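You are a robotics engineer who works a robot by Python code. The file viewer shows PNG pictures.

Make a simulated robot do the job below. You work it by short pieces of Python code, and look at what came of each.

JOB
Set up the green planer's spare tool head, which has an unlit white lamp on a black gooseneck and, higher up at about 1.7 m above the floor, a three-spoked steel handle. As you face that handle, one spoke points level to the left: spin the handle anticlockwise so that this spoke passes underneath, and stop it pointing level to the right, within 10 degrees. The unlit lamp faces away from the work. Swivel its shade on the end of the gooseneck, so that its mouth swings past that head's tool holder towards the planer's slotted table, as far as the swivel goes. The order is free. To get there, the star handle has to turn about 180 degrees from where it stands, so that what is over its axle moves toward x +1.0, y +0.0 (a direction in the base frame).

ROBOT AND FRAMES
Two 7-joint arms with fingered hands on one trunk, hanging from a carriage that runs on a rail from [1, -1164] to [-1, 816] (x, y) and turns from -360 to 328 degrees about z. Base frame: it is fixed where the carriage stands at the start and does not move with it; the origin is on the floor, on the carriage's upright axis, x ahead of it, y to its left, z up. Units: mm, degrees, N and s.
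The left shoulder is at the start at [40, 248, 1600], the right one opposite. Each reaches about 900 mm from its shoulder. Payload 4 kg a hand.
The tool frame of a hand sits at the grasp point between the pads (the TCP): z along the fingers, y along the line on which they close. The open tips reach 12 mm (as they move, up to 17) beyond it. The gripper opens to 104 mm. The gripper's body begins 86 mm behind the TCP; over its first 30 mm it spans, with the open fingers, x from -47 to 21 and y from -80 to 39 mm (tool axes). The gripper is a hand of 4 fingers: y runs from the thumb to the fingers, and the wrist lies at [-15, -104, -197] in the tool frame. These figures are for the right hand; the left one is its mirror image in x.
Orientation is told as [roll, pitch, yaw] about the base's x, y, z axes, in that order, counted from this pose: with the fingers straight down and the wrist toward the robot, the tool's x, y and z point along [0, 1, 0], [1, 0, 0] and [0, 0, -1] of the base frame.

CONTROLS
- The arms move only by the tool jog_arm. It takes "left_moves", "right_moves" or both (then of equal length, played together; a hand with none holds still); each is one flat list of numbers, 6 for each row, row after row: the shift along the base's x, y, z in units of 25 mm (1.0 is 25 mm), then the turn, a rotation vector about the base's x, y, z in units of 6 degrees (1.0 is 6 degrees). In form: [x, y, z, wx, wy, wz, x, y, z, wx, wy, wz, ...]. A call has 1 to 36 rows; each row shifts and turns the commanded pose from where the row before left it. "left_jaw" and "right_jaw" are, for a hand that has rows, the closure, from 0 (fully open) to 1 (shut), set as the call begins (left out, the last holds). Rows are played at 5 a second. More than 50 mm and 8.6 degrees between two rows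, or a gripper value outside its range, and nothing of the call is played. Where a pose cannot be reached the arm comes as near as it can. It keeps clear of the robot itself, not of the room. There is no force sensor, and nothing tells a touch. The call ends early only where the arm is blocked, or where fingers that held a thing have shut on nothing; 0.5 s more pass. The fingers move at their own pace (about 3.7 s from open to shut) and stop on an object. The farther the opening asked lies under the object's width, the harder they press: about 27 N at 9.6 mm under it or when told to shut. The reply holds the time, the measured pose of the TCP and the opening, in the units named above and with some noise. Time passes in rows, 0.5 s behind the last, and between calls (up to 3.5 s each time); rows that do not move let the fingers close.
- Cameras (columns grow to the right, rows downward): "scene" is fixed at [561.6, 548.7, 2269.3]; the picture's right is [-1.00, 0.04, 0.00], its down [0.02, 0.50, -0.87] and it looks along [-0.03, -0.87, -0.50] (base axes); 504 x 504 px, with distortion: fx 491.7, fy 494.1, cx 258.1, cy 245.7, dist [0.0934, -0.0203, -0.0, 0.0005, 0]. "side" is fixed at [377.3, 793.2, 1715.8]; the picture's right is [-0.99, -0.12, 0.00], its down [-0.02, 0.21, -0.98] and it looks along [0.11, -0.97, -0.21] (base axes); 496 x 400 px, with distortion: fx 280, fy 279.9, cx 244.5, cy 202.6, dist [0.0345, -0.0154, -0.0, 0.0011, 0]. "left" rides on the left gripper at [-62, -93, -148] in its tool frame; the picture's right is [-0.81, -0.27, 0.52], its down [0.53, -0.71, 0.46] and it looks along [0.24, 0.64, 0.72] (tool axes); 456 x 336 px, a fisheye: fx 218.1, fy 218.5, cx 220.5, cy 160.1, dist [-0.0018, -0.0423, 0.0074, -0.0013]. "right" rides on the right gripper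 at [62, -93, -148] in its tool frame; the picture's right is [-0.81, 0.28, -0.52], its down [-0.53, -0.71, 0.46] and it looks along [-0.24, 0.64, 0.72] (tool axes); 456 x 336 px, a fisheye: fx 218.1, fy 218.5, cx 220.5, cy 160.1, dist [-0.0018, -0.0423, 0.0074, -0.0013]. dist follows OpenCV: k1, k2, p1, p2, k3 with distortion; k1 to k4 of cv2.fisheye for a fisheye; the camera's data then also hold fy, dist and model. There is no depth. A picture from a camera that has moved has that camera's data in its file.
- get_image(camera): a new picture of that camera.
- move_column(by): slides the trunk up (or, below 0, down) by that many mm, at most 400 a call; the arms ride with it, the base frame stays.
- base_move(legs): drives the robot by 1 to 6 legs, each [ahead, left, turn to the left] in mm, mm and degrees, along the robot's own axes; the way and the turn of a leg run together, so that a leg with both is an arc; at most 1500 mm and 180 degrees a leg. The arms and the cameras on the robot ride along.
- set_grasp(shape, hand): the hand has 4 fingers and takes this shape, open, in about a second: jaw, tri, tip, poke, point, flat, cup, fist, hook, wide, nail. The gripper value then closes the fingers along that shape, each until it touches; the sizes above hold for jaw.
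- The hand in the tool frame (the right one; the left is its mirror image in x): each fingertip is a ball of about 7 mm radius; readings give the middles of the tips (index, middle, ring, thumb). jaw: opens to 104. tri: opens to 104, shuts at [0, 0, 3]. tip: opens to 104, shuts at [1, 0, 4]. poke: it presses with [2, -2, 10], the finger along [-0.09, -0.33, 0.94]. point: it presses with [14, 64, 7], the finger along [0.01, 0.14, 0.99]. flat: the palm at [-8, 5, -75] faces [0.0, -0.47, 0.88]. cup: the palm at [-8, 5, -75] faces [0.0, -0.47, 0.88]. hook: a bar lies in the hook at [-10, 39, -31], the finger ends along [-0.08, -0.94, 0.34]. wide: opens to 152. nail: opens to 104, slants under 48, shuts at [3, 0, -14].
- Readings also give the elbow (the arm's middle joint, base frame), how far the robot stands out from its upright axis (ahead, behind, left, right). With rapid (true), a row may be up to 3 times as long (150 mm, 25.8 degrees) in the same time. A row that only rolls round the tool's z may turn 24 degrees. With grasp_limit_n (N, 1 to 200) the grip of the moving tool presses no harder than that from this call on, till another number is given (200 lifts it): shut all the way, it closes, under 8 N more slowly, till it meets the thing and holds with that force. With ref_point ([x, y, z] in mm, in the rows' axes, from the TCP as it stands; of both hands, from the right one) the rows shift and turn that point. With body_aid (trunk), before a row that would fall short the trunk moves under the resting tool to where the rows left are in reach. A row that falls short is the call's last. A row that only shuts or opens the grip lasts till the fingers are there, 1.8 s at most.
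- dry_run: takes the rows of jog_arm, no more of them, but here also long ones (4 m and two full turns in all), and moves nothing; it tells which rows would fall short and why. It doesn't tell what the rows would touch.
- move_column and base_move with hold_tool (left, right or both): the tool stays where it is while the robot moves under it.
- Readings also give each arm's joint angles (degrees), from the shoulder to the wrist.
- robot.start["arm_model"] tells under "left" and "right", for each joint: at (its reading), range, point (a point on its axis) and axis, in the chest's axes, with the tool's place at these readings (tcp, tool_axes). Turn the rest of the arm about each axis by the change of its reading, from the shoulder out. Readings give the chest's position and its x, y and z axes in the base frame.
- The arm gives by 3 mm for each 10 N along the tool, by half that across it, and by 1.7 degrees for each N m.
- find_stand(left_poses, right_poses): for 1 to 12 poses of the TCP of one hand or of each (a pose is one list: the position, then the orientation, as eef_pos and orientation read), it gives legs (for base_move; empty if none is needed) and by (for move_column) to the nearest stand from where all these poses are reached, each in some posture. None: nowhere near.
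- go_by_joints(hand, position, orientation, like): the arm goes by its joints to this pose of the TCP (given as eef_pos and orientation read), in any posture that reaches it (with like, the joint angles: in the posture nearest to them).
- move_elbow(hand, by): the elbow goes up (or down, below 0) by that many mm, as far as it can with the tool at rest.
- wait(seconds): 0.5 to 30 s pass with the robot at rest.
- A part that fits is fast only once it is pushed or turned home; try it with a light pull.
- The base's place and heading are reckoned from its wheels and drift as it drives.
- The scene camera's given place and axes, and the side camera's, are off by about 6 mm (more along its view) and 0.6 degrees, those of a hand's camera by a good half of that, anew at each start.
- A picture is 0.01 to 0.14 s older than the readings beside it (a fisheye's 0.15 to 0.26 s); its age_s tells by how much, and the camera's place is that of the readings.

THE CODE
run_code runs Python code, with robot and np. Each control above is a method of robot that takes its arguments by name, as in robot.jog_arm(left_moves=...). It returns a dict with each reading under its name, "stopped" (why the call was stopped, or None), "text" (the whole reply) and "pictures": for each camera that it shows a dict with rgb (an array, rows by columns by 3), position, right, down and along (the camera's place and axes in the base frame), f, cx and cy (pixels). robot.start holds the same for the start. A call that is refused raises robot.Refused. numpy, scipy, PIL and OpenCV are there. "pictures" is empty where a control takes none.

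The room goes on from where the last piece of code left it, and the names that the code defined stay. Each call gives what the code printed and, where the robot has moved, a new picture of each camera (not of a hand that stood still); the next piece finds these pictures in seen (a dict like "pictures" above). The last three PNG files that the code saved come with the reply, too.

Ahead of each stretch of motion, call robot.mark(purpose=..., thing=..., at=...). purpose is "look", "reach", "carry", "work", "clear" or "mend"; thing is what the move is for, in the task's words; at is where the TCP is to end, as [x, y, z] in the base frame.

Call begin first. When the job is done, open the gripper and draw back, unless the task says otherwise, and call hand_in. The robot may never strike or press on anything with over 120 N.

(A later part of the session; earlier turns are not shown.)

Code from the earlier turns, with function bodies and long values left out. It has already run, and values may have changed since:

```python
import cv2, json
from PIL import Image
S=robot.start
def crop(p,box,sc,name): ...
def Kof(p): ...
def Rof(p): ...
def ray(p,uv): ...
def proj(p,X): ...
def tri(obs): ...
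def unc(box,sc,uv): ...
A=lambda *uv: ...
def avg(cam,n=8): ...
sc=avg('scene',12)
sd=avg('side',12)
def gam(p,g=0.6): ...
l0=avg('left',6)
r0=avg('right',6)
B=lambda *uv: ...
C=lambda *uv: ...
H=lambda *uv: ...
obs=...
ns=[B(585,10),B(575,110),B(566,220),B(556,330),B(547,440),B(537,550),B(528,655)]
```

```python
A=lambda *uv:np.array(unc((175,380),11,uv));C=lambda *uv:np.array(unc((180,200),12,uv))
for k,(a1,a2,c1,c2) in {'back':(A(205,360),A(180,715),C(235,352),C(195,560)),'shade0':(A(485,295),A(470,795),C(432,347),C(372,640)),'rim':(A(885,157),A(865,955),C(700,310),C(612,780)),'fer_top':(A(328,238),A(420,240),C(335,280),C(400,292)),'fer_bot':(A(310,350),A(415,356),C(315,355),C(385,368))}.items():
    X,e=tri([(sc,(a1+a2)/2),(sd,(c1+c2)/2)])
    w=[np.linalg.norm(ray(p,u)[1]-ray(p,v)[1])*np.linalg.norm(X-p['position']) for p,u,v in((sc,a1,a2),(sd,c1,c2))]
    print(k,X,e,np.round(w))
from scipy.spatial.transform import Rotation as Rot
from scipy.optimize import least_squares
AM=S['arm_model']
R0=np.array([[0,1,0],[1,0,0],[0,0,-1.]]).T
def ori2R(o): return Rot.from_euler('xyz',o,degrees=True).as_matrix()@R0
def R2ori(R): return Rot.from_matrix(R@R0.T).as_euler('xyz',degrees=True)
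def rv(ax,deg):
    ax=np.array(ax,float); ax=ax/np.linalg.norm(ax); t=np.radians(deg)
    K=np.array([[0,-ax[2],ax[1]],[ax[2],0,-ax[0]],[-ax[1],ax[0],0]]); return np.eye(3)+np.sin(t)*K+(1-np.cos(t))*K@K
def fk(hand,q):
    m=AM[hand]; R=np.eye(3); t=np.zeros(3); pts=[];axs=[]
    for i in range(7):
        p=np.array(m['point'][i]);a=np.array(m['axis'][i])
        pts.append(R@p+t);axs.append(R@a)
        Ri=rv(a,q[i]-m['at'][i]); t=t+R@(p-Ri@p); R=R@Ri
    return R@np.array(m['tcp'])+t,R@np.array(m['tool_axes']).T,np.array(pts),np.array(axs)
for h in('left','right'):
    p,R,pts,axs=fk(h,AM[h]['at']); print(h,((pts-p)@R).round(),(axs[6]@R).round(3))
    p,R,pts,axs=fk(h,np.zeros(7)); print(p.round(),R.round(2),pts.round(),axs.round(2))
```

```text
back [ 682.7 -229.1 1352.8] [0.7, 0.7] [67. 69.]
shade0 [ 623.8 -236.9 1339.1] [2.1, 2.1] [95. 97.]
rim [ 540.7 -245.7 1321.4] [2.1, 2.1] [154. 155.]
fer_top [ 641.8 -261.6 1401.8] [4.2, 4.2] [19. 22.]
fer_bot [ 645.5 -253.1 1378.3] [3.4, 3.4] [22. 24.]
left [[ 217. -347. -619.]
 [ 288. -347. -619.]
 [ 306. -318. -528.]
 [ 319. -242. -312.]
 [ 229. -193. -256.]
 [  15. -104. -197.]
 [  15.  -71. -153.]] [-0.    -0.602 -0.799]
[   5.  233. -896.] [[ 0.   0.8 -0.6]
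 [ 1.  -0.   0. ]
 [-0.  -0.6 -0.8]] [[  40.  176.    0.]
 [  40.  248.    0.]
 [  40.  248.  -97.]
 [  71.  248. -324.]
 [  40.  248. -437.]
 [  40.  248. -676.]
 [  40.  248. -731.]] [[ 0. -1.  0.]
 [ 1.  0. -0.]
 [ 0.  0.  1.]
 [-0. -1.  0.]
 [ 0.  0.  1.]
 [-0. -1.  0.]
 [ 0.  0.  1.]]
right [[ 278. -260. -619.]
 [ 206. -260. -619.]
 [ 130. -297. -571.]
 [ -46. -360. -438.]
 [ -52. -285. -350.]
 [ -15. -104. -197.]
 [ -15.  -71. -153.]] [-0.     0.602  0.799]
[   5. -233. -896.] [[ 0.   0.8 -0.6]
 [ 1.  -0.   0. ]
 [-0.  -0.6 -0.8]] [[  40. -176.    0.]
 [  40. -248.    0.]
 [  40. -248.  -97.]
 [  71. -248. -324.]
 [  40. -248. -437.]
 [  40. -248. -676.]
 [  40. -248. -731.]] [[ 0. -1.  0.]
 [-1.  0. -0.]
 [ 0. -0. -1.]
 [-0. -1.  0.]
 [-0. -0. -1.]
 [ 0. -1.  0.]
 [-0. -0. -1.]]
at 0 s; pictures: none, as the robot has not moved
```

```python
nrm=lambda v:np.array(v,float)/np.linalg.norm(v)
cL=np.array([650.,-232,1347]); aL=nrm([-.16,-.45,.88]); dL=nrm([-.970,-.113,-.215]); dL=nrm(dL-aL*(dL@aL))
cH=np.array([646.,-478,1826]); aH=np.array([0,1.,0])
RNG=np.array(AM['left']['range'])
def ik(hand,p,R,q0,it=40,k=0.0):
    q=np.array(q0,float)
    for _ in range(it):
        pc,Rc,pts,axs=fk(hand,q)
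        e=np.r_[(p-pc)/300,Rot.from_matrix(R@Rc.T).as_rotvec()]
        if np.linalg.norm(e)<1e-3: break
        J=np.r_[np.cross(axs,pc-pts).T/300,axs.T]
        dq=J.T@np.linalg.solve(J@J.T+1e-3*np.eye(6),e)
        m=np.abs(dq).max()
        if m>.4:dq*=.4/m
        q=np.clip(q+np.degrees(dq),RNG[:,0],RNG[:,1])
    return q,np.linalg.norm(e)
def tochest(st,p,R):
    Rz=rv([0,0,1],st[1]); return Rz.T@(p-np.array([0,st[0],st[2]])),Rz.T@R
def toworld(st,P): return P@rv([0,0,1],st[1]).T+np.array([0,st[0],st[2]])
# closed-form family of postures (elbow angle)
Z={h:fk(h,np.zeros(7)) for h in('left','right')}
def ikall(hand,p,R,psis=np.arange(-180,180,10.)):
    p0,Rz,pts,axs=Z[hand]; Sh,E,W=pts[1],pts[3],pts[5]
    Rt=R@Rz.T; w=p+Rt@(W-p0); D=np.linalg.norm(w-Sh)
    l1=np.linalg.norm(E-Sh);l2=np.linalg.norm(W-E)
    if D>l1+l2-1: return np.zeros((0,7)),[]
    b0=np.degrees(np.arccos(nrm(E-Sh)@nrm(W-E)))
    q4=b0+np.degrees(np.arccos((D*D-l1*l1-l2*l2)/(2*l1*l2)))
    R4=rv(axs[3],q4); w4=E+R4@(W-E)-Sh
    u=nrm(w-Sh); n=nrm(np.cross([0,0,1.],u)); F0=np.c_[nrm(w4),[0,1,0],np.cross(nrm(w4),[0,1,0])]; F1=np.c_[u,n,np.cross(u,n)]
    Rs=Rot.from_rotvec(np.radians(psis)[:,None]*u)*Rot.from_matrix(F1@F0.T)
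    s=1 if hand=='left' else -1
    e=Rs.as_euler('YXZ',degrees=True)*[-1,s,s]
    Rw=(Rs*Rot.from_matrix(R4)).inv()*Rot.from_matrix(Rt)
    f=Rw.as_euler('ZYZ',degrees=True)*[s,-1,s]
    g=np.c_[(f[:,0]+360)%360-180,-f[:,1],(f[:,2]+360)%360-180]
    return np.stack([np.c_[e,np.full(len(e),q4),f],np.c_[e,np.full(len(e),q4),g]]),Sh+Rs.apply(E-Sh)
def lampR(th,sgn,phi,psi=0):
    x=sgn*dL; R=np.c_[x,np.cross(aL,x),aL]
    return rv(aL,th)@R@rv([1,0,0],phi)@rv([0,1,0],sgn*psi)
def spoke(al): return np.array([-np.cos(np.radians(al)),0,np.sin(np.radians(al))])
def handR(al,sgn,phi):
    x=sgn*spoke(al); z=-aH; return np.c_[x,np.cross(z,x),z]@rv([1,0,0],phi)
PS=np.arange(-100,101,10.)
def evalpath(hand,st,poses):
    Q=[];EL=[]
    for p,R in poses:
        q,el=ikall(hand,*tochest(st,p,R),PS)
        if len(q)==0: return -99,None
        Q.append(q);EL.append(el)
    Q=np.degrees(np.unwrap(np.radians(np.array(Q)),axis=0))
    lo=RNG[:,0].copy();lo[3]=15
    m=np.minimum(Q-lo,RNG[:,1]-Q).min(axis=(0,3)); m[np.abs(np.diff(Q,axis=0)).max(axis=(0,3))>45]=-50
    i=np.unravel_index(np.argmax(m),m.shape)
    return m[i],(int((m[i[0]]>3).sum()),PS[i[1]],Q[0][i].round(),Q[-1][i].round())
q,el=ikall('left',*fk('left',AM['left']['at'])[:2]); print([ (fk('left',x)[0]).round() for x in q[:,5]])
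print((lampR(0,1,37)@[0,.602,.799]).round(2))
import itertools
res=[]
for hand,hd,y0,z,sgn,phi in itertools.product(('left','right'),(0,-30,-45,-60,-75,-90),(-200,-100,0),(1200,1300,1400),(1,-1),(25,)):
    m,inf=evalpath(hand,(y0,hd,z),[(cL,lampR(t,sgn,phi)) for t in range(0,201,20)])
    if m>5: res.append((round(m),hand,hd,y0,z,sgn,phi,inf))
for r in sorted(res,key=lambda r:-r[0])[:40]: print(r)
res=[]
for hand,hd,y0,al,sgn,phi in itertools.product(('left','right'),(0,-30,-45,-60,-75,-90),(-200,-100,0),(-60,60),(1,-1),(0,20,)):
    m,inf=evalpath(hand,(y0,hd,1600),[(cH+95*spoke(al+t),handR(al+t,sgn,phi)) for t in range(0,181,20)])
    if m>5: res.append((round(m),hand,hd,y0,al,sgn,phi,inf))
print()
for r in sorted(res,key=lambda r:-r[0])[:50]: print(r)
```

```text
77., -37.,  77., -57.,  53.,  22.])))
(45, 'left', -45, -200, 60, -1, 20, (14, np.float64(50.0), array([  86.,   52.,  -37.,   93., -105.,   43., -110.]), array([ 76.,  51., -36.,  75., -58.,  64.,  19.])))
(43, 'left', -90, 0, 60, -1, 20, (8, np.float64(40.0), array([  17.,   82.,   41.,   99., -118.,   53., -105.]), array([-10.,  73.,  61.,  85., -72.,  66.,  30.])))
(41, 'left', -60, -200, 60, -1, 20, (10, np.float64(50.0), array([  74.,   75.,  -23.,  103., -102.,   45., -105.]), array([ 45.,  72.,  -4.,  88., -56.,  64.,  24.])))
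(41, 'left', -75, -100, 60, -1, 20, (8, np.float64(40.0), array([  55.,   75.,    3.,  103., -114.,   53., -104.]), array([ 22.,  71.,  27.,  89., -69.,  68.,  30.])))
(40, 'left', -75, 0, -60, -1, 20, (14, np.float64(20.0), array([ 43.,  46.,  15.,  97.,  87., -59., -85.]), array([ 85.,  52., -13.,  71.,  56., -72., 111.])))
(39, 'left', -45, -200, -60, -1, 20, (11, np.float64(20.0), array([ 53.,  31.,  -1.,  97.,  99., -63., -89.]), array([ 86.,  33., -15.,  70.,  66., -73., 106.])))
(39, 'left', -45, -100, -60, -1, 20, (10, np.float64(20.0), array([ 62.,  22., -10.,  84.,  93., -59., -94.]), array([ 93.,  21., -18.,  54.,  59., -66., 102.])))
(39, 'left', -60, 0, -60, -1, 20, (11, np.float64(10.0), array([ 59.,  23.,   2.,  83.,  80., -62., -93.]), array([ 92.,  25.,  -9.,  54.,  46., -68., 102.])))
(39, 'left', -90, 0, 60, 1, 20, (7, np.float64(30.0), array([  82.,   80.,  -15.,   84.,   96.,  -76., -129.]), array([  0.,  59.,  55.,  98.,  69., -44.,  49.])))
(38, 'left', -60, -100, -60, -1, 20, (12, np.float64(20.0), array([ 48.,  38.,   6.,  98.,  92., -60., -86.]), array([ 85.,  42., -13.,  73.,  60., -73., 110.])))
(38, 'left', -60, -100, 60, 1, 20, (9, np.float64(30.0), array([  90.,   46.,  -24.,   77.,   94.,  -75., -132.]), array([ 46.,  47.,   1.,  91.,  69., -42.,  46.])))
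(38, 'left', -75, -100, 60, 1, 20, (8, np.float64(30.0), array([  84.,   70.,  -17.,   88.,  100.,  -77., -127.]), array([ 16.,  57.,  36., 101.,  73., -45.,  48.])))
(37, 'left', -60, -200, 60, 1, 20, (9, np.float64(30.0), array([  86.,   60.,  -19.,   88.,  105.,  -78., -129.]), array([ 29.,  53.,  20., 101.,  79., -46.,  44.])))
(36, 'left', -75, -200, 60, 1, 20, (5, np.float64(30.0), array([  58.,   84.,   10.,   94.,  113.,  -78., -127.]), array([ -6.,  56.,  62., 108.,  86., -49.,  44.])))
(36, 'left', -75, 0, 60, 1, 20, (11, np.float64(30.0), array([  91.,   56.,  -25.,   75.,   90.,  -74., -132.]), array([ 38.,  54.,  13.,  90.,  64., -40.,  49.])))
(35, 'left', -75, 0, -60, 1, 20, (11, np.float64(50.0), array([  35.,   66.,    3.,  108., -126.,   55.,  -42.]), array([112.,  64., -63.,  53., -49.,  54.,  76.])))
(34, 'left', -30, -200, -60, -1, 20, (10, np.float64(20.0), array([ 64.,  15., -14.,  81., 100., -63., -99.]), array([ 95.,  12., -18.,  49.,  67., -67.,  95.])))
(33, 'left', -45, -200, -60, 1, 20, (12, np.float64(40.0), array([  51.,   46.,  -13.,  110., -115.,   59.,  -56.]), array([100.,  40., -41.,  49., -51.,  65.,  75.])))
(33, 'left', -60, -100, -60, 1, 20, (11, np.float64(40.0), array([  45.,   52.,   -5.,  111., -124.,   61.,  -50.]), array([100.,  51., -42.,  54., -57.,  60.,  79.])))
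(32, 'left', -45, -200, 60, 1, 20, (10, np.float64(30.0), array([  91.,   37.,  -24.,   76.,  101.,  -77., -136.]), array([ 53.,  39.,  -8.,  89.,  79., -43.,  39.])))
(32, 'left', -75, -200, 60, -1, 20, (6, np.float64(40.0), array([ -25.,   80.,   85.,  110.,  -98.,   53., -107.]), array([-18.,  70.,  69.,  96., -60.,  72.,  29.])))
(32, 'left', -90, 0, -60, -1, 20, (10, np.float64(10.0), array([ 24.,  50.,  48., 104.,  86., -69., -83.]), array([ 70.,  68.,  10.,  80.,  54., -81., 110.])))
(31, 'left', -90, -100, 60, 1, 20, (5, np.float64(20.0), array([  27.,   84.,   48.,   92.,  101.,  -84., -125.]), array([ -7.,  52.,  74., 106.,  76., -55.,  44.])))
(30, 'left', -60, 0, -60, -1, 0, (4, np.float64(0.0), array([  64.,   19.,    9.,   66.,  100.,  -74., -116.]), array([ 94.,  14.,  -1.,  57.,  11., -79., 109.])))
(29, 'left', -75, -100, -60, -1, 20, (10, np.float64(10.0), array([ 33.,  43.,  35., 108.,  89., -71., -81.]), array([ 74.,  57.,   5.,  84.,  58., -83., 111.])))
(28, 'left', -60, -200, -60, -1, 20, (11, np.float64(10.0), array([ 40.,  38.,  24., 108.,  94., -72., -82.]), array([ 78.,  47.,   1.,  83.,  63., -84., 109.])))
(27, 'left', -60, 0, 60, -1, 20, (13, np.float64(20.0), array([  80.,   28.,  -13.,   78., -136.,   55., -120.]), array([ 74.,  34., -11.,  61., -94.,  72.,  22.])))
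(27, 'left', -90, -100, 60, -1, 20, (5, np.float64(20.0), array([   8.,   74.,   66.,  108., -114.,   68., -111.]), array([ -5.,  64.,  75.,  93., -79.,  84.,  34.])))
(27, 'left', -90, 0, -60, 1, 20, (5, np.float64(30.0), array([   5.,   57.,   51.,  116., -126.,   69.,  -53.]), array([ 96.,  81., -32.,  63., -67.,  63.,  86.])))
(26, 'left', -75, 0, -60, -1, 0, (7, np.float64(10.0), array([  48.,   40.,   19.,   82.,  109.,  -70., -108.]), array([ 89.,  40.,  -7.,  74.,  23., -89., 116.])))
(25, 'left', -45, -200, -60, -1, 0, (5, np.float64(10.0), array([  56.,   24.,    4.,   81.,  116.,  -76., -108.]), array([ 88.,  21.,  -7.,  76.,  34., -90., 113.])))
(25, 'left', -45, -100, 60, -1, 20, (13, np.float64(10.0), array([  79.,   13.,   -6.,   80., -134.,   60., -128.]), array([ 75.,  19.,  -5.,  60., -99.,  80.,  19.])))
(25, 'left', -60, -100, -60, -1, 0, (6, np.float64(10.0), array([  52.,   31.,   11.,   84.,  111.,  -72., -107.]), array([ 88.,  30.,  -7.,  77.,  27., -90., 115.])))
(24, 'left', -90, -100, -60, -1, 20, (7, np.float64(10.0), array([  7.,  51.,  69., 113.,  97., -73., -79.]), array([ 41.,  77.,  40.,  88.,  66., -86., 112.])))
(23, 'left', -75, -100, -60, 1, 20, (6, np.float64(30.0), array([  18.,   54.,   34.,  120., -122.,   71.,  -53.]), array([ 88.,  71., -24.,  68., -65.,  64.,  89.])))
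(23, 'left', -90, -200, 60, 1, 20, (3, np.float64(10.0), array([ -35.,   81.,  118.,   96.,  109.,  -92., -123.]), array([-10.,  48.,  91., 109.,  83., -68.,  40.])))
(22, 'left', -45, -100, -60, -1, 0, (3, np.float64(0.0), array([  65.,   10.,    5.,   66.,  103.,  -78., -115.]), array([ 93.,   5.,  -0.,  59.,  16., -81., 107.])))
(22, 'left', -60, -200, -60, 1, 20, (7, np.float64(20.0), array([  33.,   42.,   22.,  121., -119.,   78.,  -60.]), array([ 86.,  55., -14.,  67., -70.,  71.,  89.])))
(22, 'left', -75, -200, -60, -1, 20, (8, np.float64(10.0), array([ 18.,  48.,  54., 115., 101., -75., -78.]), array([ 61.,  69.,  19.,  90.,  70., -88., 112.])))
(21, 'left', -60, -200, 60, -1, 0, (7, np.float64(60.0), array([  71.,   78.,  -25.,  117., -143.,   47.,  -67.]), array([ 95.,  71., -59.,  64., -39.,  86.,  11.])))
(20, 'left', -75, -100, -60, 1, 0, (3, np.float64(50.0), array([  21.,   71.,   23.,  124., -133.,   82.,  -30.]), array([114.,  72., -68.,  50., -20.,  71.,  60.])))
(20, 'left', -90, -200, -60, -1, 20, (5, np.float64(10.0), array([-10.,  49.,  91., 116., 110., -77., -78.]), array([-26.,  78., 109.,  92.,  79., -89., 112.])))
(20, 'left', -90, 0, -60, -1, 0, (6, np.float64(10.0), array([  25.,   51.,   47.,   91.,  112.,  -72., -103.]), array([ 82.,  62.,  -1.,  83.,  30., -95., 116.])))
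(18, 'left', -60, -200, -60, 1, 0, (4, np.float64(50.0), array([  38.,   67.,    5.,  126., -127.,   79.,  -33.]), array([106.,  61., -58.,  49., -18.,  74.,  60.])))
(18, 'left', -75, -100, -60, -1, 0, (6, np.float64(10.0), array([  34.,   44.,   34.,   95.,  114.,  -73., -101.]), array([ 83.,  51.,  -2.,  87.,  34., -97., 117.])))
(18, 'left', -90, -100, -60, 1, 20, (3, np.float64(20.0), array([  -4.,   51.,   72.,  125., -116.,   79.,  -59.]), array([ 19.,  85.,  54.,  73., -69.,  72.,  93.])))
(17, 'left', -60, -200, -60, -1, 0, (6, np.float64(10.0), array([  41.,   37.,   23.,   95.,  118.,  -76., -100.]), array([ 84.,  42.,  -3.,  88.,  39., -98., 117.])))
(17, 'left', -90, -100, -60, -1, 0, (5, np.float64(20.0), array([  -3.,   53.,   69.,  100.,  128.,  -70., -102.]), array([ 61.,  82.,  14.,  93.,  51., -96., 123.])))
at 0 s; pictures: none, as the robot has not moved
```

```python
q,el=ikall('left',*fk('left',AM['left']['at'])[:2]); print([ (fk('left',x)[0]).round() for x in q[:,5]])
res=[]
for hand,hd,y0,z,sgn,phi in itertools.product(('left','right'),(0,-30,-45,-60,-75),(-200,-100,0),(1200,1300,1400),(1,-1),(25,)):
    m,inf=evalpath(hand,(y0,hd,z),[(cL,lampR(t,sgn,phi)) for t in range(0,201,20)])
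    if m>-20: res.append((round(m),hand,hd,y0,z,sgn,phi,inf))
for r in sorted(res,key=lambda r:-r[0])[:40]: print(r[:7],r[7][0],r[7][1],r[7][2].astype(int),r[7][3].astype(int))
```

```text
[array([ 387.,  -40., -619.]), array([ 387.,  -39., -619.])]
(46, 'left', -45, -100, 1200, -1, 25) 12 20.0 [33 29  6 86  2 59 58] [  27   28    9   96  -24   42 -126]
(45, 'left', -60, 0, 1200, -1, 25) 13 10.0 [ 29  26  22  90 -10  57  61] [  24   24   24   99  -39   41 -120]
(44, 'left', -30, -200, 1200, -1, 25) 12 20.0 [42 24 -3 79  3 65 64] [  35   24    0   89  -23   49 -122]
(42, 'left', -45, -200, 1200, -1, 25) 14 10.0 [26 26 25 93 -8 60 75] [  21   24   27  102  -37   50 -107]
(41, 'left', -60, -100, 1300, -1, 25) 12 20.0 [ 8 28 33 94  1 69 59] [   2   25   35  102  -22   52 -130]
(41, 'left', -75, 0, 1300, -1, 25) 11 10.0 [ 8 24 48 94 -9 68 63] [   4   19   49  103  -33   53 -125]
(40, 'left', -30, -100, 1200, -1, 25) 10 20.0 [ 50  17 -12  68   2  67  56] [  44   18  -11   80  -21   46 -132]
(40, 'left', -60, 0, 1300, -1, 25) 12 10.0 [ 22  22  24  85 -10  69  57] [  16   19   25   94  -32   51 -132]
(39, 'left', -45, 0, 1200, -1, 25) 10 10.0 [ 45  17   3  74 -10  62  56] [  39   16    4   85  -35   43 -128]
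(37, 'left', -45, -200, 1300, -1, 25) 13 30.0 [13 35 15 88 11 73 58] [   6   33   19   97  -10   55 -134]
(37, 'left', -45, -100, 1300, -1, 25) 11 10.0 [27 19 14 81 -9 72 62] [  21   17   16   91  -32   55 -128]
(37, 'left', -60, -200, 1300, -1, 25) 13 30.0 [-7 33 44 98 12 72 62] [ -12   28   47  106  -11   57 -128]
(37, 'left', -60, -100, 1200, -1, 25) 13 0.0 [ 24  22  40  99 -21  58  79] [  20   19   41  107  -51   50 -102]
(36, 'left', -75, -100, 1300, -1, 25) 13 10.0 [  0  21  62 100  -8  69  73] [  -3   16   63  108  -33   59 -115]
(36, 'left', -75, 0, 1200, -1, 25) 13 -10.0 [ 26  21  54  99 -32  60  83] [ 23  16  55 108 -62  54 -99]
(34, 'left', -75, -200, 1300, -1, 25) 12 30.0 [-21  25  70 101  13  73  69] [ -23   19   72  108  -11   61 -121]
(33, 'left', -30, -200, 1300, -1, 25) 12 30.0 [ 35  28 -11  73  11  77  56] [  28   29   -7   84   -8   58 -138]
(33, 'left', -45, 0, 1300, -1, 25) 9 10.0 [38 15  4 68 -9 74 52] [  31   14    5   79  -29   53 -139]
(33, 'left', -60, -200, 1200, -1, 25) 14 -20.0 [ 32  16  59 103 -38  67 104] [ 29  12  61 111 -64  69 -83]
(32, 'left', -30, -100, 1300, -1, 25) 11 20.0 [ 44  15 -12  62   1  78  53] [  36   16  -11   75  -18   57 -140]
(31, 'left', -75, -100, 1200, 1, 25) 10 -30.0 [ 35  13  74 113 108 -78 118] [ 37  17  73 105 132 -74 -92]
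(31, 'left', -75, -100, 1200, -1, 25) 14 -20.0 [ 28  19  69 105 -40  65 101] [ 26  15  71 113 -66  67 -85]
(30, 'left', -60, -200, 1200, 1, 25) 9 -30.0 [ 37   9  66 110 111 -81 120] [ 39  12  64 102 134 -76 -89]
(30, 'left', -75, -200, 1200, -1, 25) 13 -20.0 [ 24  24  81 106 -36  67 112] [ 22  21  84 114 -60  73 -76]
(30, 'left', -75, 0, 1200, 1, 25) 9 -30.0 [ 38   8  63 108 103 -73 107] [  41   13   63  100  128  -74 -104]
(29, 'left', -30, 0, 1200, -1, 25) 9 20.0 [ 61   7 -19  49   1  73  48] [  53    9  -18   64  -18   48 -143]
(29, 'left', -75, 0, 1400, -1, 25) 10 20.0 [ 0 24 43 84 -1 81 52] [  -5   20   44   93  -19   62 -143]
(28, 'left', -60, 0, 1400, -1, 25) 10 10.0 [ 19  20  24  74 -10  83  53] [  13   16   25   84  -28   63 -142]
(27, 'left', -60, -100, 1400, -1, 25) 11 20.0 [ 5 24 31 83 -1 83 57] [  -1   20   33   92  -20   65 -138]
(27, 'left', -60, 0, 1200, 1, 25) 10 -20.0 [ 37   4  40  99 109 -63  97] [  41    8   40   90  136  -70 -117]
(27, 'left', -75, -200, 1200, 1, 25) 7 -30.0 [ 31  21  86 113 115 -84 127] [ 33  24  84 106 137 -75 -81]
(26, 'left', -45, -100, 1400, -1, 25) 10 20.0 [23 23  7 70 -1 86 52] [  16   21    9   81  -18   65 -144]
(26, 'left', -75, -100, 1300, 1, 25) 8 -30.0 [ 30   6  80 108 115 -87 107] [ 31  11  79 100 138 -86 -98]
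(26, 'left', -75, -100, 1400, -1, 25) 10 30.0 [-14  24  52  90   8  84  56] [ -18   19   53   98  -11   66 -139]
(25, 'left', -30, 0, 1300, -1, 25) 9 10.0 [ 56   2 -10  40  -9  85  49] [  46    3  -10   58  -26   60 -145]
(25, 'left', -60, -100, 1200, 1, 25) 9 -20.0 [ 32   8  50 107 112 -68 108] [  36   11   49   99  138  -69 -105]
(25, 'left', -75, 0, 1300, 1, 25) 7 -30.0 [ 32   2  69 103 110 -80  96] [  34    8   68   95  134  -85 -110]
(24, 'left', -45, 0, 1400, -1, 25) 10 10.0 [ 36  14   3  55 -10  89  48] [  28   13    4   68  -26   65 -148]
(24, 'left', -60, -200, 1300, 1, 25) 9 -30.0 [ 31   3  71 106 117 -90 110] [ 33   7  70  98 139 -87 -95]
(23, 'left', -45, -200, 1200, 1, 25) 10 -20.0 [ 35   5  42 102 115 -72 109] [  39    8   41   93  141  -72 -102]
at 0 s; pictures: none, as the robot has not moved
```

```python
print('termbox',tri([(sc,(387,430)),(sd,(335.5,313))]),tri([(sc,(381,408)),(sd,(332,302))]))
crop(gam(sc,0.55),(290,380,440,504),6,'a.png');crop(gam(sd,0.55),(270,280,380,400),7,'b.png')
for st in [(-130,-50,z) for z in (1400,1350,1300)]:
    for phi in (15,25,32):
        print(st,phi,evalpath('left',st,[(cL,lampR(t,-1,phi)) for t in range(0,201,20)]))
for z in (1600,1640):
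  for al,sg in((60,-1),(-60,1)):
    for phi in (15,25,32):
        print(z,al,phi,evalpath('left',(-130,-50,z),[(cH+95*spoke(al+t),handR(al+t,sg,phi)) for t in range(0,181,20)]))
q,el=ikall('left',*tochest((-130,-50,1600),np.array(S['left_eef_pos']),R0),PS); print(np.c_[PS,q[1].round(),toworld((-130,-50,1600),el).round()].astype(int))
Rg=lampR(0,-1,25); print(Rg.round(2),R2ori(Rg))
```

```text
termbox (array([  35.5, -698.6,  766.6]), [6.6, 6.6]) (array([  38.2, -785. ,  782.9]), [5.1, 5.1])
(-130, -50, 1400) 15 (np.float64(13.6038961193577), (9, np.float64(30.0), array([17., 30.,  6., 71., 15., 94., 47.]), array([  -2.,   27.,   20.,   96.,  -17.,   54., -139.])))
(-130, -50, 1400) 25 (np.float64(25.84338152168607), (11, np.float64(30.0), array([12., 31., 12., 78.,  8., 85., 50.]), array([   4.,   29.,   15.,   87.,   -9.,   64., -146.])))
(-130, -50, 1400) 32 (np.float64(32.97595739183345), (12, np.float64(10.0), array([ 14.,  18.,  28.,  82., -15.,  80.,  66.]), array([  14.,   16.,   24.,   81.,  -24.,   75., -137.])))
(-130, -50, 1350) 15 (np.float64(20.466618920854543), (10, np.float64(30.0), array([18., 32.,  7., 78., 16., 87., 47.]), array([  -1.,   30.,   22.,  101.,  -18.,   48., -134.])))
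(-130, -50, 1350) 25 (np.float64(32.619306233363986), (12, np.float64(20.0), array([14., 26., 19., 84.,  0., 77., 58.]), array([   8.,   23.,   22.,   93.,  -20.,   60., -135.])))
(-130, -50, 1350) 32 (np.float64(38.789839688940674), (13, np.float64(10.0), array([ 15.,  20.,  28.,  88., -15.,  73.,  69.]), array([  15.,   17.,   24.,   87.,  -24.,   68., -133.])))
(-130, -50, 1300) 15 (np.float64(26.71189734807774), (11, np.float64(30.0), array([19., 34.,  8., 83., 18., 80., 47.]), array([   2.,   32.,   23.,  105.,  -20.,   42., -128.])))
(-130, -50, 1300) 25 (np.float64(39.135555537551895), (12, np.float64(20.0), array([16., 28., 20., 88.,  1., 70., 59.]), array([  10.,   25.,   22.,   97.,  -21.,   53., -131.])))
(-130, -50, 1300) 32 (np.float64(41.024729673458936), (13, np.float64(10.0), array([ 17.,  22.,  28.,  92., -16.,  67.,  72.]), array([  17.,   19.,   24.,   92.,  -25.,   62., -129.])))
1600 60 15 (np.float64(36.77636592624202), (13, np.float64(40.0), array([  79.,   42.,  -26.,   93., -127.,   48., -103.]), array([ 77.,  44., -30.,  65., -68.,  73.,  19.])))
1600 60 25 (np.float64(43.151486680220145), (14, np.float64(30.0), array([  81.,   37.,  -20.,   85., -114.,   56., -121.]), array([ 66.,  39., -14.,  77., -84.,  67.,  28.])))
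1600 60 32 (np.float64(42.80624141881276), (15, np.float64(30.0), array([  85.,   37.,  -22.,   78., -103.,   59., -129.]), array([ 61.,  39., -12.,  84., -91.,  60.,  33.])))
1600 -60 15 (np.float64(23.215108978542034), (12, np.float64(30.0), array([  54.,   35.,  -10.,  108., -133.,   70.,  -54.]), array([101.,  33., -33.,  38., -58.,  69.,  69.])))
1600 -60 25 (np.float64(34.56808708469508), (14, np.float64(30.0), array([  51.,   36.,   -8.,  104., -120.,   61.,  -63.]), array([ 98.,  35., -31.,  50., -72.,  63.,  82.])))
1600 -60 32 (np.float64(37.14978661848521), (13, np.float64(20.0), array([  50.,   29.,   -1.,  100., -114.,   63.,  -74.]), array([ 95.,  31., -20.,  55., -92.,  67.,  91.])))
1640 60 15 (np.float64(38.06758370388093), (13, np.float64(70.0), array([  97.,   60.,  -62.,   98., -126.,   29.,  -81.]), array([ 90.,  57., -66.,  69., -39.,  58.,   7.])))
1640 60 25 (np.float64(49.42071883833775), (15, np.float64(40.0), array([  76.,   44.,  -25.,   90., -110.,   48., -118.]), array([ 61.,  46., -20.,  80., -76.,  59.,  24.])))
1640 60 32 (np.float64(45.04940810680279), (15, np.float64(50.0), array([  86.,   50.,  -39.,   84.,  -90.,   45., -127.]), array([ 60.,  52., -28.,  87., -74.,  45.,  28.])))
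1640 -60 15 (np.float64(33.17605333903306), (12, np.float64(40.0), array([  49.,   42.,  -14.,  110., -131.,   61.,  -49.]), array([ 95.,  40., -39.,  48., -48.,  63.,  68.])))
1640 -60 25 (np.float64(34.37632424722325), (14, np.float64(30.0), array([  44.,   36.,   -6.,  106., -120.,   58.,  -65.]), array([ 89.,  37., -26.,  58., -73.,  62.,  83.])))
1640 -60 32 (np.float64(34.06406069211786), (13, np.float64(10.0), array([  44.,   20.,    6.,  102., -119.,   67.,  -81.]), array([  85.,   27.,   -7.,   63., -101.,   71.,   92.])))
[[-100   53  -37  145  112 -144   51   76  203 -271 1418]
 [ -90   45  -44  135  112 -144   47   84  159 -260 1410]
 [ -80   36  -49  122  112 -144   42   94  118 -241 1403]
 [ -70   23  -53  107  112 -146   37  104   81 -216 1395]
 [ -60    9  -54   91  112 -150   33  116   48 -184 1389]
 [ -50   -6  -53   74  112 -156   29  129   22 -147 1382]
 [ -40  -18  -50   59  112 -164   27  145    2 -106 1377]
 [ -30  -28  -45   46  112 -174   25  164  -10  -62 1373]
 [ -20  -36  -38   36  112  175   25 -178  -14  -16 1370]
 [ -10  -41  -31   28  112  164   27 -159  -11   29 1368]
 [   0  -45  -23   21  112  156   29 -143    1   74 1367]
 [  10  -48  -15   15  112  150   33 -129   19  116 1368]
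 [  20  -50   -6   10  112  146   37 -118   45  154 1370]
 [  30  -51    2    4  112  144   42 -107   77  187 1373]
 [  40  -51   11   -1  112  144   46  -98  114  214 1377]
 [  50  -51   19   -6  112  144   51  -89  154  234 1382]
 [  60  -49   28  -12  112  145   56  -81  198  246 1389]
 [  70  -47   36  -18  112  147   60  -73  243  251 1395]
 [  80  -43   44  -26  112  149   64  -66  288  248 1403]
 [  90  -36   51  -36  112  152   68  -58  332  237 1410]
 [ 100  -26   58  -49  112  156   72  -50  373  218 1418]]
[[ 0.97 -0.25 -0.06]
 [ 0.11  0.61 -0.78]
 [ 0.23  0.75  0.62]] [159.657406   -48.61272791 111.76525867]
at 0 s; pictures: a.png, b.png
```

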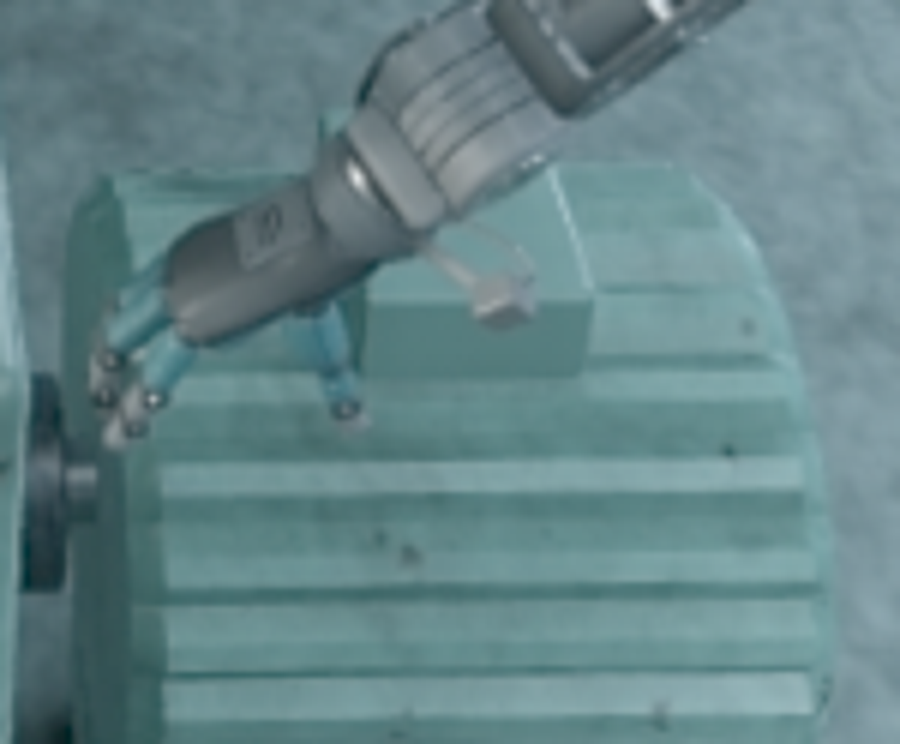

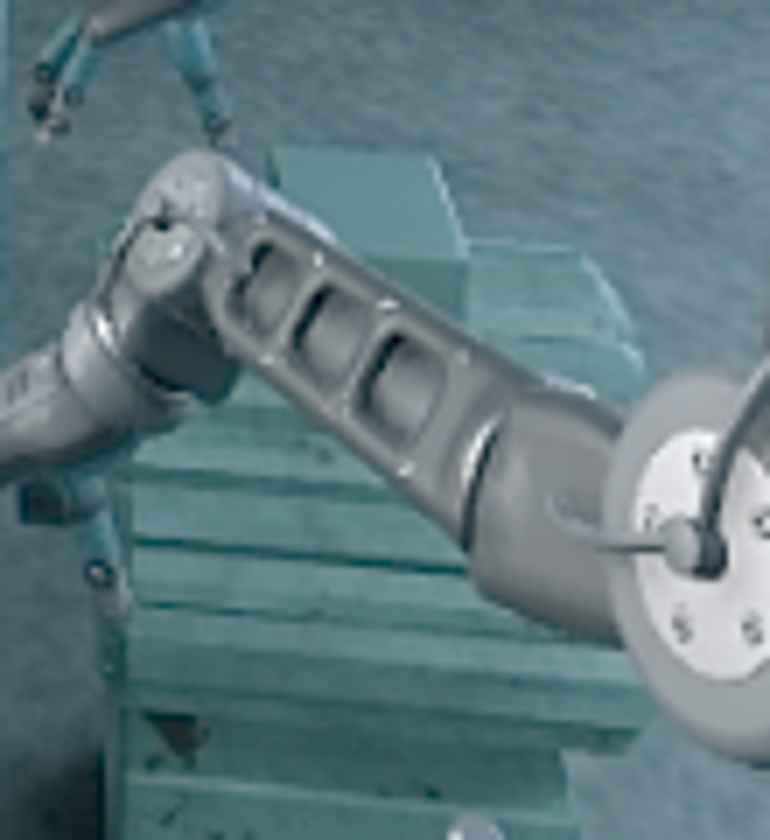

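```python
A=lambda *uv:np.array(unc((290,380),6,uv));C=lambda *uv:np.array(unc((270,280),7,uv))
print(tri([(sc,A(595,297)),(sd,C(468,260))]),tri([(sc,A(553,167)),(sd,C(430,153))]),tri([(sc,A(690,168)),(sd,C(585,248))]))
neck=np.array([[591,-576,1681],[600,-500,1675],[612,-420,1640],[620,-360,1580],[630,-305,1490],[642,-262,1402],[646,-250,1378.]])
neckp=np.concatenate([np.linspace(neck[i],neck[i+1],8) for i in range(len(neck)-1)])
def boxd(P,lo,hi): return np.linalg.norm(np.maximum(0,np.maximum(np.array(lo)-P,P-np.array(hi))),axis=1)
def spheres(st,q,op=104):
    p,R,pts,axs=fk('left',q); L=[]
    for t in np.linspace(0,1,6): L.append((pts[1]*(1-t)+pts[3]*t,65))
    for t in np.linspace(0,1,8): L.append((pts[3]*(1-t)+pts[5]*t,55-15*t))
    h=op/2+7
    for v,r in [((15,-71,-153),42),((12,-40,-120),40),((12,-10,-95),38),((12,15,-70),36),((-62,-93,-148),25),((-6,h,3),9),((28,h,0),9),((-10,h*.4+35,-30),13),((32,h*.4+35,-30),13),((0,-h,2),9),((0,-h*.4-30,-35),14),((0,-45,-70),20)]: L.append((p+R@np.array(v),r))
    return toworld(st,np.array([a for a,b in L])),np.array([b for a,b in L])
def clear(st,q,th=0,op=104,al=60):
    P,r=spheres(st,q,op); d=rv(aL,th)@dL
    s=(P-cL)@d; rad=np.linalg.norm(P-cL-np.outer(s,d),axis=1)
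    ss=np.linspace(-38,120,40); rr=np.interp(ss,[-38,-30,17,18,27,28,65,105,120],[28,34,38,43,43,48,63,70,78])
    lamp=np.hypot(s[:,None]-ss,np.maximum(0,rad[:,None]-rr)).min(1)
    sp=np.concatenate([cH+np.outer(np.linspace(0,146,15),spoke(al+k)) for k in(0,120,240)])
    D={'cab':boxd(P,(400,-1500,0),(1020,-450,990)),'head':np.minimum(boxd(P,(480,-700,1135),(680,-395,1450)),boxd(P,(400,-700,1200),(760,-545,2250))),'lamp':lamp,
       'neck':np.linalg.norm(P[:,None]-neckp,axis=2).min(1)-11,'star':np.linalg.norm(P[:,None]-sp,axis=2).min(1)-10}
    return {k:int((v-r).min()) for k,v in D.items()}
st=(-130,-50,1600); Rg=lampR(0,-1,30)
pre=cL-200*Rg[:,2]+[0,0,200]; print(pre)
q,el=ikall('left',*tochest(st,pre,Rg),PS); print(np.c_[PS,q[1].round()].astype(int)[8:16])
q0=np.array(S['left_joint angles']); q1=q[1][12]
for t in np.linspace(0,1,11):
    qq=q0+(q1-q0)*t; p,R,pts,_=fk('left',qq); Rw=rv([0,0,1],st[1])@R; pw=toworld(st,p); cam=pw+Rw@[-62,-93,-148]
    print(round(t,1),pw.round(),clear(st,qq),cam.round(),round(np.degrees(np.arccos(nrm(cL-cam)@Rw@nrm([.24,.64,.72])))))
```

```text
(array([  14.2, -744.6,  714.9]), [2.5, 2.5]) (array([  41.4, -780.3,  790.1]), [1.1, 1.1]) (array([-131.5, -948.5,  602. ]), [10.3, 10.3])
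[ 658.07990024  -65.44848693 1436.56762836]
[[-20  22  12  68  64 -34 111  93]
 [-10  17  14  60  64 -27 109  88]
 [  0  12  17  53  64 -20 107  83]
 [ 10   8  21  46  64 -12 106  78]
 [ 20   4  25  40  64  -5 105  73]
 [ 30   0  29  33  64   2 105  67]
 [ 40  -3  34  26  64   9 105  62]
 [ 50  -6  39  19  64  17 106  57]]
0.0 [ 218. -452.  981.] {'cab': 108, 'head': 202, 'lamp': 178, 'neck': 321, 'star': 522} [ 111. -421. 1129.] 80
0.1 [ 263. -505. 1000.] {'cab': 66, 'head': 142, 'lamp': 176, 'neck': 319, 'star': 522} [ 176. -445. 1153.] 90
0.2 [ 324. -544. 1035.] {'cab': 35, 'head': 79, 'lamp': 168, 'neck': 302, 'star': 523} [ 249. -452. 1178.] 97
0.3 [ 399. -562. 1082.] {'cab': 76, 'head': 9, 'lamp': 139, 'neck': 266, 'star': 505} [ 326. -440. 1202.] 101
0.4 [ 481. -553. 1140.] {'cab': 113, 'head': -40, 'lamp': 85, 'neck': 220, 'star': 475} [ 401. -408. 1224.] 100
0.5 [ 560. -517. 1204.] {'cab': 168, 'head': -38, 'lamp': 24, 'neck': 171, 'star': 420} [ 469. -360. 1243.] 93
0.6 [ 627. -452. 1269.] {'cab': 225, 'head': -25, 'lamp': -11, 'neck': 105, 'star': 365} [ 525. -298. 1258.] 76
0.7 [ 673. -366. 1330.] {'cab': 291, 'head': 12, 'lamp': -24, 'neck': 32, 'star': 339} [ 569. -226. 1268.] 39
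0.8 [ 694. -266. 1382.] {'cab': 367, 'head': 100, 'lamp': -18, 'neck': 34, 'star': 352} [ 600. -150. 1272.] 12
0.9 [ 688. -163. 1418.] {'cab': 442, 'head': 194, 'lamp': 2, 'neck': 51, 'star': 404} [ 618.  -74. 1271.] 42
1.0 [ 658.  -65. 1437.] {'cab': 503, 'head': 286, 'lamp': 92, 'neck': 133, 'star': 476} [6.270e+02 1.000e+00 1.266e+03] 58
at 0 s; pictures: none, as the robot has not moved
```

```python
st0=(0,0,1600)
def cost(q):
    p,R,pts,_=fk('left',q); W=toworld(st0,pts[5])
    return np.r_[(W-[470,70,1140])/5,np.degrees(Rot.from_matrix(R@Rg.T).as_rotvec())/6,(q[5]-72)/2,(q-q0)/25]
qm=least_squares(cost,np.array([30,10,-50,50,-20,70,60.])).x; print(qm.round())
for t in np.linspace(0,1,11):
    qq=q0+(qm-q0)*t; p,R,pts,_=fk('left',qq); pw=toworld(st0,p); cam=pw+R@[-62,-93,-148]
    print(round(t,1),pw.round(),clear(st0,qq),cam.round(),round(np.degrees(np.arccos(nrm(cL-cam)@R@nrm([.24,.64,.72])))),toworld(st0,pts[3]).round())
pm,Rm=pw,R; print(Rm.round(2),np.degrees(Rot.from_matrix(Rg@Rm.T).as_rotvec()).round())
qq=qm.copy()
for s in [(-130*t,-50*t,1600) for t in np.linspace(0,1,11)]+[(-130,-50,z) for z in (1550,1500,1450,1400)]:
    qq,e=ik('left',*tochest(s,pm,Rm),qq); print(np.round(s),qq.round(),toworld(s,fk('left',qq)[2][3]).round())
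```

```text
[ 27.   2. -48.  46.  -2.  75.  40.]
0.0 [387. -40. 981.] {'cab': 364, 'head': 322, 'lamp': 259, 'neck': 412, 'star': 699} [ 294. -102. 1129.] 85 [ 145.  279. 1293.]
0.1 [413. -74. 985.] {'cab': 350, 'head': 314, 'lamp': 234, 'neck': 387, 'star': 692} [ 309. -102. 1136.] 80 [ 151.  274. 1295.]
0.2 [ 437. -105.  997.] {'cab': 315, 'head': 278, 'lamp': 209, 'neck': 361, 'star': 683} [ 323.  -99. 1143.] 73 [ 158.  270. 1297.]
0.3 [ 459. -131. 1018.] {'cab': 286, 'head': 245, 'lamp': 180, 'neck': 330, 'star': 676} [ 336.  -92. 1151.] 66 [ 164.  265. 1299.]
0.4 [ 477. -152. 1045.] {'cab': 271, 'head': 215, 'lamp': 149, 'neck': 296, 'star': 658} [ 349.  -82. 1159.] 57 [ 170.  260. 1302.]
0.5 [ 493. -165. 1079.] {'cab': 273, 'head': 193, 'lamp': 108, 'neck': 256, 'star': 619} [ 360.  -69. 1165.] 47 [ 176.  256. 1304.]
0.6 [ 506. -171. 1117.] {'cab': 294, 'head': 189, 'lamp': 69, 'neck': 218, 'star': 582} [ 371.  -55. 1170.] 36 [ 182.  251. 1307.]
0.7 [ 515. -168. 1158.] {'cab': 310, 'head': 197, 'lamp': 38, 'neck': 188, 'star': 551} [ 381.  -40. 1173.] 24 [ 188.  247. 1310.]
0.8 [ 520. -155. 1199.] {'cab': 330, 'head': 216, 'lamp': 13, 'neck': 162, 'star': 524} [ 391.  -24. 1175.] 12 [ 194.  243. 1313.]
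0.9 [ 520. -135. 1239.] {'cab': 358, 'head': 245, 'lamp': 20, 'neck': 153, 'star': 508} [ 399.   -9. 1174.] 6 [ 200.  238. 1316.]
1.0 [ 514. -106. 1274.] {'cab': 393, 'head': 269, 'lamp': 57, 'neck': 174, 'star': 508} [ 407.    4. 1172.] 17 [ 205.  234. 1320.]
[[ 0.96  0.07  0.28]
 [ 0.27  0.14 -0.95]
 [-0.11  0.99  0.12]] [-24. -24. -11.]
[  -0.   -0. 1600.] [ 27.   2. -48.  46.  -2.  75.  40.] [ 205.  234. 1320.]
[ -13.   -5. 1600.] [ 22.   9. -45.  55.  -0.  72.  39.] [ 206.  247. 1309.]
[ -26.  -10. 1600.] [ 17.  15. -41.  62.   2.  71.  38.] [ 210.  256. 1303.]
[ -39.  -15. 1600.] [ 12.  21. -37.  69.   5.  70.  36.] [ 215.  263. 1303.]
[ -52.  -20. 1600.] [  6.  26. -32.  74.   8.  70.  35.] [ 221.  269. 1306.]
[ -65.  -25. 1600.] [ -0.  31. -28.  79.  11.  71.  33.] [ 230.  272. 1314.]
[ -78.  -30. 1600.] [ -8.  35. -22.  82.  14.  73.  30.] [ 240.  274. 1326.]
[ -91.  -35. 1600.] [-16.  38. -17.  85.  18.  76.  28.] [ 252.  272. 1341.]
[-104.  -40. 1600.] [-24.  41. -11.  88.  22.  79.  26.] [ 265.  267. 1360.]
[-117.  -45. 1600.] [-33.  42.  -5.  89.  26.  83.  24.] [ 279.  258. 1380.]
[-130.  -50. 1600.] [-42.  42.  -0.  90.  29.  87.  22.] [ 293.  245. 1400.]
[-130  -50 1550] [-51.  45.   7. 101.  32.  83.  20.] [ 293.  268. 1383.]
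[-130  -50 1500] [-60.  47.  15. 110.  36.  79.  19.] [ 291.  286. 1365.]
[-130  -50 1450] [-66.  44.  25. 118.  37.  73.  22.] [ 272.  298. 1334.]
[-130  -50 1400] [-66.  36.  35. 126.  32.  64.  30.] [ 229.  299. 1274.]
at 0 s; pictures: none, as the robot has not moved
```

```python
def cost(q):
    p,R,pts,_=fk('left',q); W=toworld(st0,pts[5])
    return np.r_[(W-[530,110,1190])/5,(toworld(st0,p)-[625,-70,1245])/4,np.degrees(Rot.from_matrix(R@Rg.T).as_rotvec())/8,(q[5]-60)/4,(q[3]-48)/2,(q-q0)/25]
qm=least_squares(cost,np.array([30,10,-50,50,-20,70,60.])).x; print(qm.round())
for t in np.linspace(0,1,11):
    qq=q0+(qm-q0)*t; p,R,pts,_=fk('left',qq); pw=toworld(st0,p); cam=pw+R@[-62,-93,-148]
    print(round(t,1),pw.round(),clear(st0,qq),cam.round(),round(np.degrees(np.arccos(nrm(cL-cam)@R@nrm([.24,.64,.72])))),toworld(st0,pts[3]).round())
pm,Rm=pw,R; print(Rm.round(2),np.degrees(Rot.from_matrix(Rg@Rm.T).as_rotvec()).round())
for s in [(-100*t,-53*t,1600) for t in np.linspace(0,1,4)]+[(-100,-53,z) for z in (1500,1400)]:
    q,el=ikall('left',*tochest(s,pm,Rm),np.array([0,20,40.])); print(np.round(s),q[1].round().tolist(),toworld(s,el).round().tolist())
print(evalpath('left',(-100,-53,1400),[(cL,lampR(t,-1,30)) for t in range(0,201,20)]))
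print(evalpath('left',(-100,-53,1620),[(cH+95*spoke(60+t),handR(60+t,-1,25)) for t in range(0,181,20)]))
```

```text
[ 31.   3. -39.  45. -14.  54.  43.]
0.0 [387. -40. 981.] {'cab': 364, 'head': 322, 'lamp': 259, 'neck': 412, 'star': 699} [ 294. -102. 1129.] 85 [ 145.  279. 1293.]
0.1 [427. -61. 989.] {'cab': 364, 'head': 312, 'lamp': 231, 'neck': 383, 'star': 690} [ 321.  -98. 1136.] 80 [ 154.  275. 1296.]
0.2 [ 465.  -78. 1002.] {'cab': 345, 'head': 303, 'lamp': 205, 'neck': 355, 'star': 679} [ 347.  -90. 1144.] 75 [ 163.  272. 1299.]
0.3 [ 501.  -93. 1021.] {'cab': 329, 'head': 282, 'lamp': 182, 'neck': 324, 'star': 671} [ 371.  -79. 1153.] 69 [ 172.  268. 1303.]
0.4 [ 532. -103. 1046.] {'cab': 321, 'head': 266, 'lamp': 160, 'neck': 295, 'star': 665} [ 392.  -66. 1162.] 61 [ 181.  265. 1306.]
0.5 [ 560. -110. 1074.] {'cab': 324, 'head': 251, 'lamp': 141, 'neck': 259, 'star': 648} [ 412.  -51. 1170.] 53 [ 189.  261. 1311.]
0.6 [ 583. -112. 1106.] {'cab': 337, 'head': 247, 'lamp': 122, 'neck': 225, 'star': 618} [ 430.  -35. 1178.] 44 [ 198.  258. 1315.]
0.7 [ 601. -109. 1141.] {'cab': 360, 'head': 251, 'lamp': 104, 'neck': 197, 'star': 592} [ 446.  -17. 1184.] 34 [ 206.  255. 1319.]
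0.8 [ 614. -102. 1177.] {'cab': 379, 'head': 261, 'lamp': 92, 'neck': 176, 'star': 570} [ 460.    0. 1189.] 25 [ 214.  252. 1324.]
0.9 [ 622.  -90. 1214.] {'cab': 399, 'head': 277, 'lamp': 85, 'neck': 159, 'star': 552} [ 472.   18. 1193.] 18 [ 221.  249. 1329.]
1.0 [ 624.  -73. 1249.] {'cab': 424, 'head': 298, 'lamp': 91, 'neck': 158, 'star': 537} [ 483.   35. 1196.] 15 [ 229.  246. 1334.]
[[ 0.86  0.18  0.48]
 [ 0.5  -0.15 -0.85]
 [-0.08  0.97 -0.22]] [-40. -31. -26.]
[  -0.   -0. 1600.] [[26.0, -7.0, -14.0, 45.0, -46.0, 59.0, 54.0], [29.0, 0.0, -32.0, 45.0, -23.0, 55.0, 46.0], [35.0, 6.0, -50.0, 45.0, 1.0, 53.0, 38.0]] [[210.0, 202.0, 1326.0], [222.0, 235.0, 1330.0], [241.0, 261.0, 1344.0]]
[ -33.  -18. 1600.] [[8.0, 1.0, 7.0, 71.0, -52.0, 58.0, 64.0], [8.0, 13.0, -9.0, 71.0, -30.0, 51.0, 53.0], [12.0, 25.0, -26.0, 71.0, -4.0, 47.0, 39.0]] [[189.0, 178.0, 1283.0], [207.0, 234.0, 1291.0], [236.0, 281.0, 1312.0]]
[ -67.  -35. 1600.] [[-4.0, -3.0, 36.0, 86.0, -58.0, 66.0, 72.0], [-10.0, 10.0, 22.0, 86.0, -38.0, 56.0, 62.0], [-14.0, 23.0, 9.0, 86.0, -14.0, 50.0, 48.0]] [[181.0, 113.0, 1274.0], [190.0, 184.0, 1282.0], [216.0, 246.0, 1305.0]]
[-100.  -53. 1600.] [[-3.0, -9.0, 71.0, 91.0, -63.0, 81.0, 81.0], [-16.0, -3.0, 56.0, 91.0, -47.0, 70.0, 73.0], [-28.0, 7.0, 43.0, 91.0, -27.0, 62.0, 61.0]] [[199.0, 10.0, 1275.0], [185.0, 84.0, 1283.0], [193.0, 156.0, 1306.0]]
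[-100  -53 1500] [[-4.0, -11.0, 71.0, 109.0, -67.0, 74.0, 96.0], [-19.0, -4.0, 58.0, 109.0, -51.0, 61.0, 87.0], [-32.0, 6.0, 48.0, 109.0, -30.0, 51.0, 73.0]] [[189.0, 6.0, 1176.0], [172.0, 93.0, 1187.0], [177.0, 176.0, 1219.0]]
[-100  -53 1400] [[-3.0, -8.0, 71.0, 122.0, -72.0, 68.0, 112.0], [-19.0, -0.0, 61.0, 122.0, -57.0, 53.0, 104.0], [-34.0, 9.0, 54.0, 122.0, -35.0, 41.0, 88.0]] [[207.0, 12.0, 1075.0], [186.0, 106.0, 1089.0], [185.0, 195.0, 1129.0]]
(np.float64(31.643011501157417), (11, np.float64(10.0), array([ 14.,  18.,  28.,  82., -14.,  81.,  63.]), array([  12.,   16.,   26.,   83.,  -25.,   72., -138.])))
(np.float64(45.41085822991808), (14, np.float64(30.0), array([  77.,   37.,  -18.,   86., -117.,   55., -120.]), array([ 62.,  40., -13.,  78., -86.,  65.,  27.])))
at 0 s; pictures: none, as the robot has not moved
```

```python
def show(r):
    print({k:r[k] for k in ('stopped','t','left_eef_pos','left_orientation','left_grip_width','left_fingertips','left_joint angles','left_elbow','right_eef_pos','robot x, y, heading','chest position') if k in r})
robot.mark(purpose='reach',thing='shade of the unlit white lamp',at=cL.tolist())
r=robot.go_by_joints(hand='left',position=pm.round(1).tolist(),orientation=R2ori(Rm).round(2).tolist(),like=qm.round(1).tolist())
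print(r['text'])
```

```text
t: 3.4
left_eef_pos: [624.6, -73.5, 1249.7]
left_orientation: [-20.5, -76.8, -39.9]
left_grip_width: 103.7
left_shape: jaw
left_fingertips: [[-6.4, 57.8, 3.0], [11.3, 59.3, 3.6], [28.3, 60.5, -0.1], [0.2, -59.5, 1.8]]
left_joint angles: [31.5, 3.0, -39.3, 44.7, -13.6, 54.2, 42.9]
left_elbow: [228.9, 248.0, 1335.5]
right_eef_pos: [301.0, -454.2, 981.3]
right_orientation: [0.0, 0.0, 0.1]
right_grip_width: 103.8
right_shape: jaw
right_fingertips: [[5.7, 58.7, 2.2], [-10.5, 59.3, 4.8], [-28.4, 58.1, -0.5], [-0.2, -58.6, 1.9]]
right_joint angles: [-37.3, 51.7, -7.8, 95.3, 17.3, -15.6, 35.3]
right_elbow: [-60.3, -498.2, 1419.8]
trunk travel left (down, up): [-722.0, 41.0]
robot x, y, heading: [-3.4, -0.5, -0.1]
stands out: [669.0, 139.0, 325.0, 575.0]
chest position: [-1.2, -0.7, 1600.4]
chest axes: [[1.0, 0.0, -0.0001], [0.0, 1.0, 0.0], [0.0001, 0.0, 1.0]]
at 3 s; pictures: scene, left, side
```

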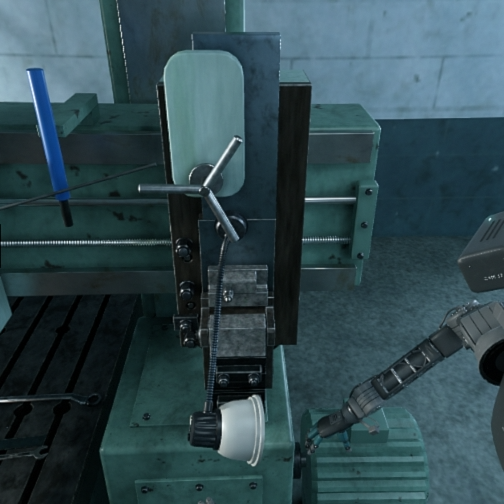

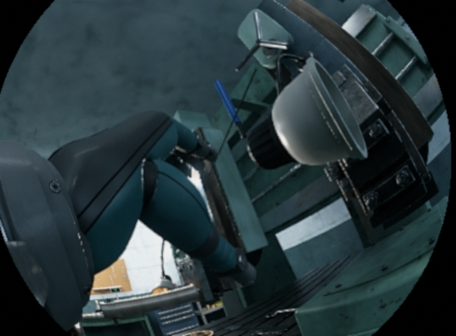

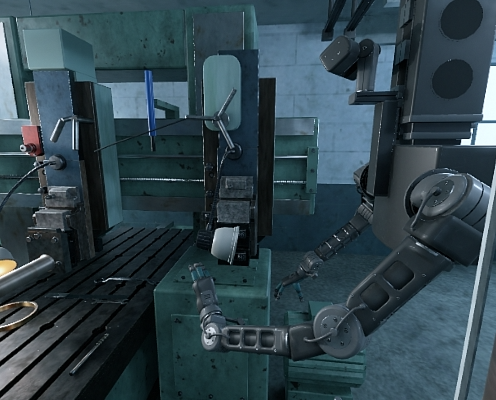

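```python
l1=avg('left',8)
prof=[(-33,33.5),(17,38),(18,42.5),(27,42.5),(28,48),(65,63),(114,77)]
def lamp_lines(c,a,d):
    e=np.cross(a,d); t=np.linspace(0,2*np.pi,48); L=[c+s*d+r*(np.outer(np.cos(t),a)+np.outer(np.sin(t),e)) for s,r in prof]
    L.append(c+np.outer(np.linspace(0,150,10),a)); return L
def overlay(p,lines,box,s,name,g=0.55):
    im=np.array(Image.fromarray(gam(p,g)).crop(box).resize((int((box[2]-box[0])*s),int((box[3]-box[1])*s)),Image.BICUBIC))
    for L in lines:
        uv=(proj(p,L)-box[:2]+.5)*s-.5; cv2.polylines(im,[np.round(uv*8).astype(np.int32)],False,(255,40,40),1,cv2.LINE_AA,3)
    Image.fromarray(im).save(name)
star=lambda al:[cH+np.outer(np.linspace(0,146,8),spoke(al+k)) for k in (0,120,240)]
overlay(l1,lamp_lines(cL,aL,dL)+star(60)+[neck],(220,0,400,180),6,'a.png')
crop(gam(l1,.45),(220,0,400,180),6,'b.png')
print(l1['position'])
```

```text
[ 481.8   33.9 1196.8]
at 3 s; pictures: a.png, b.png
```

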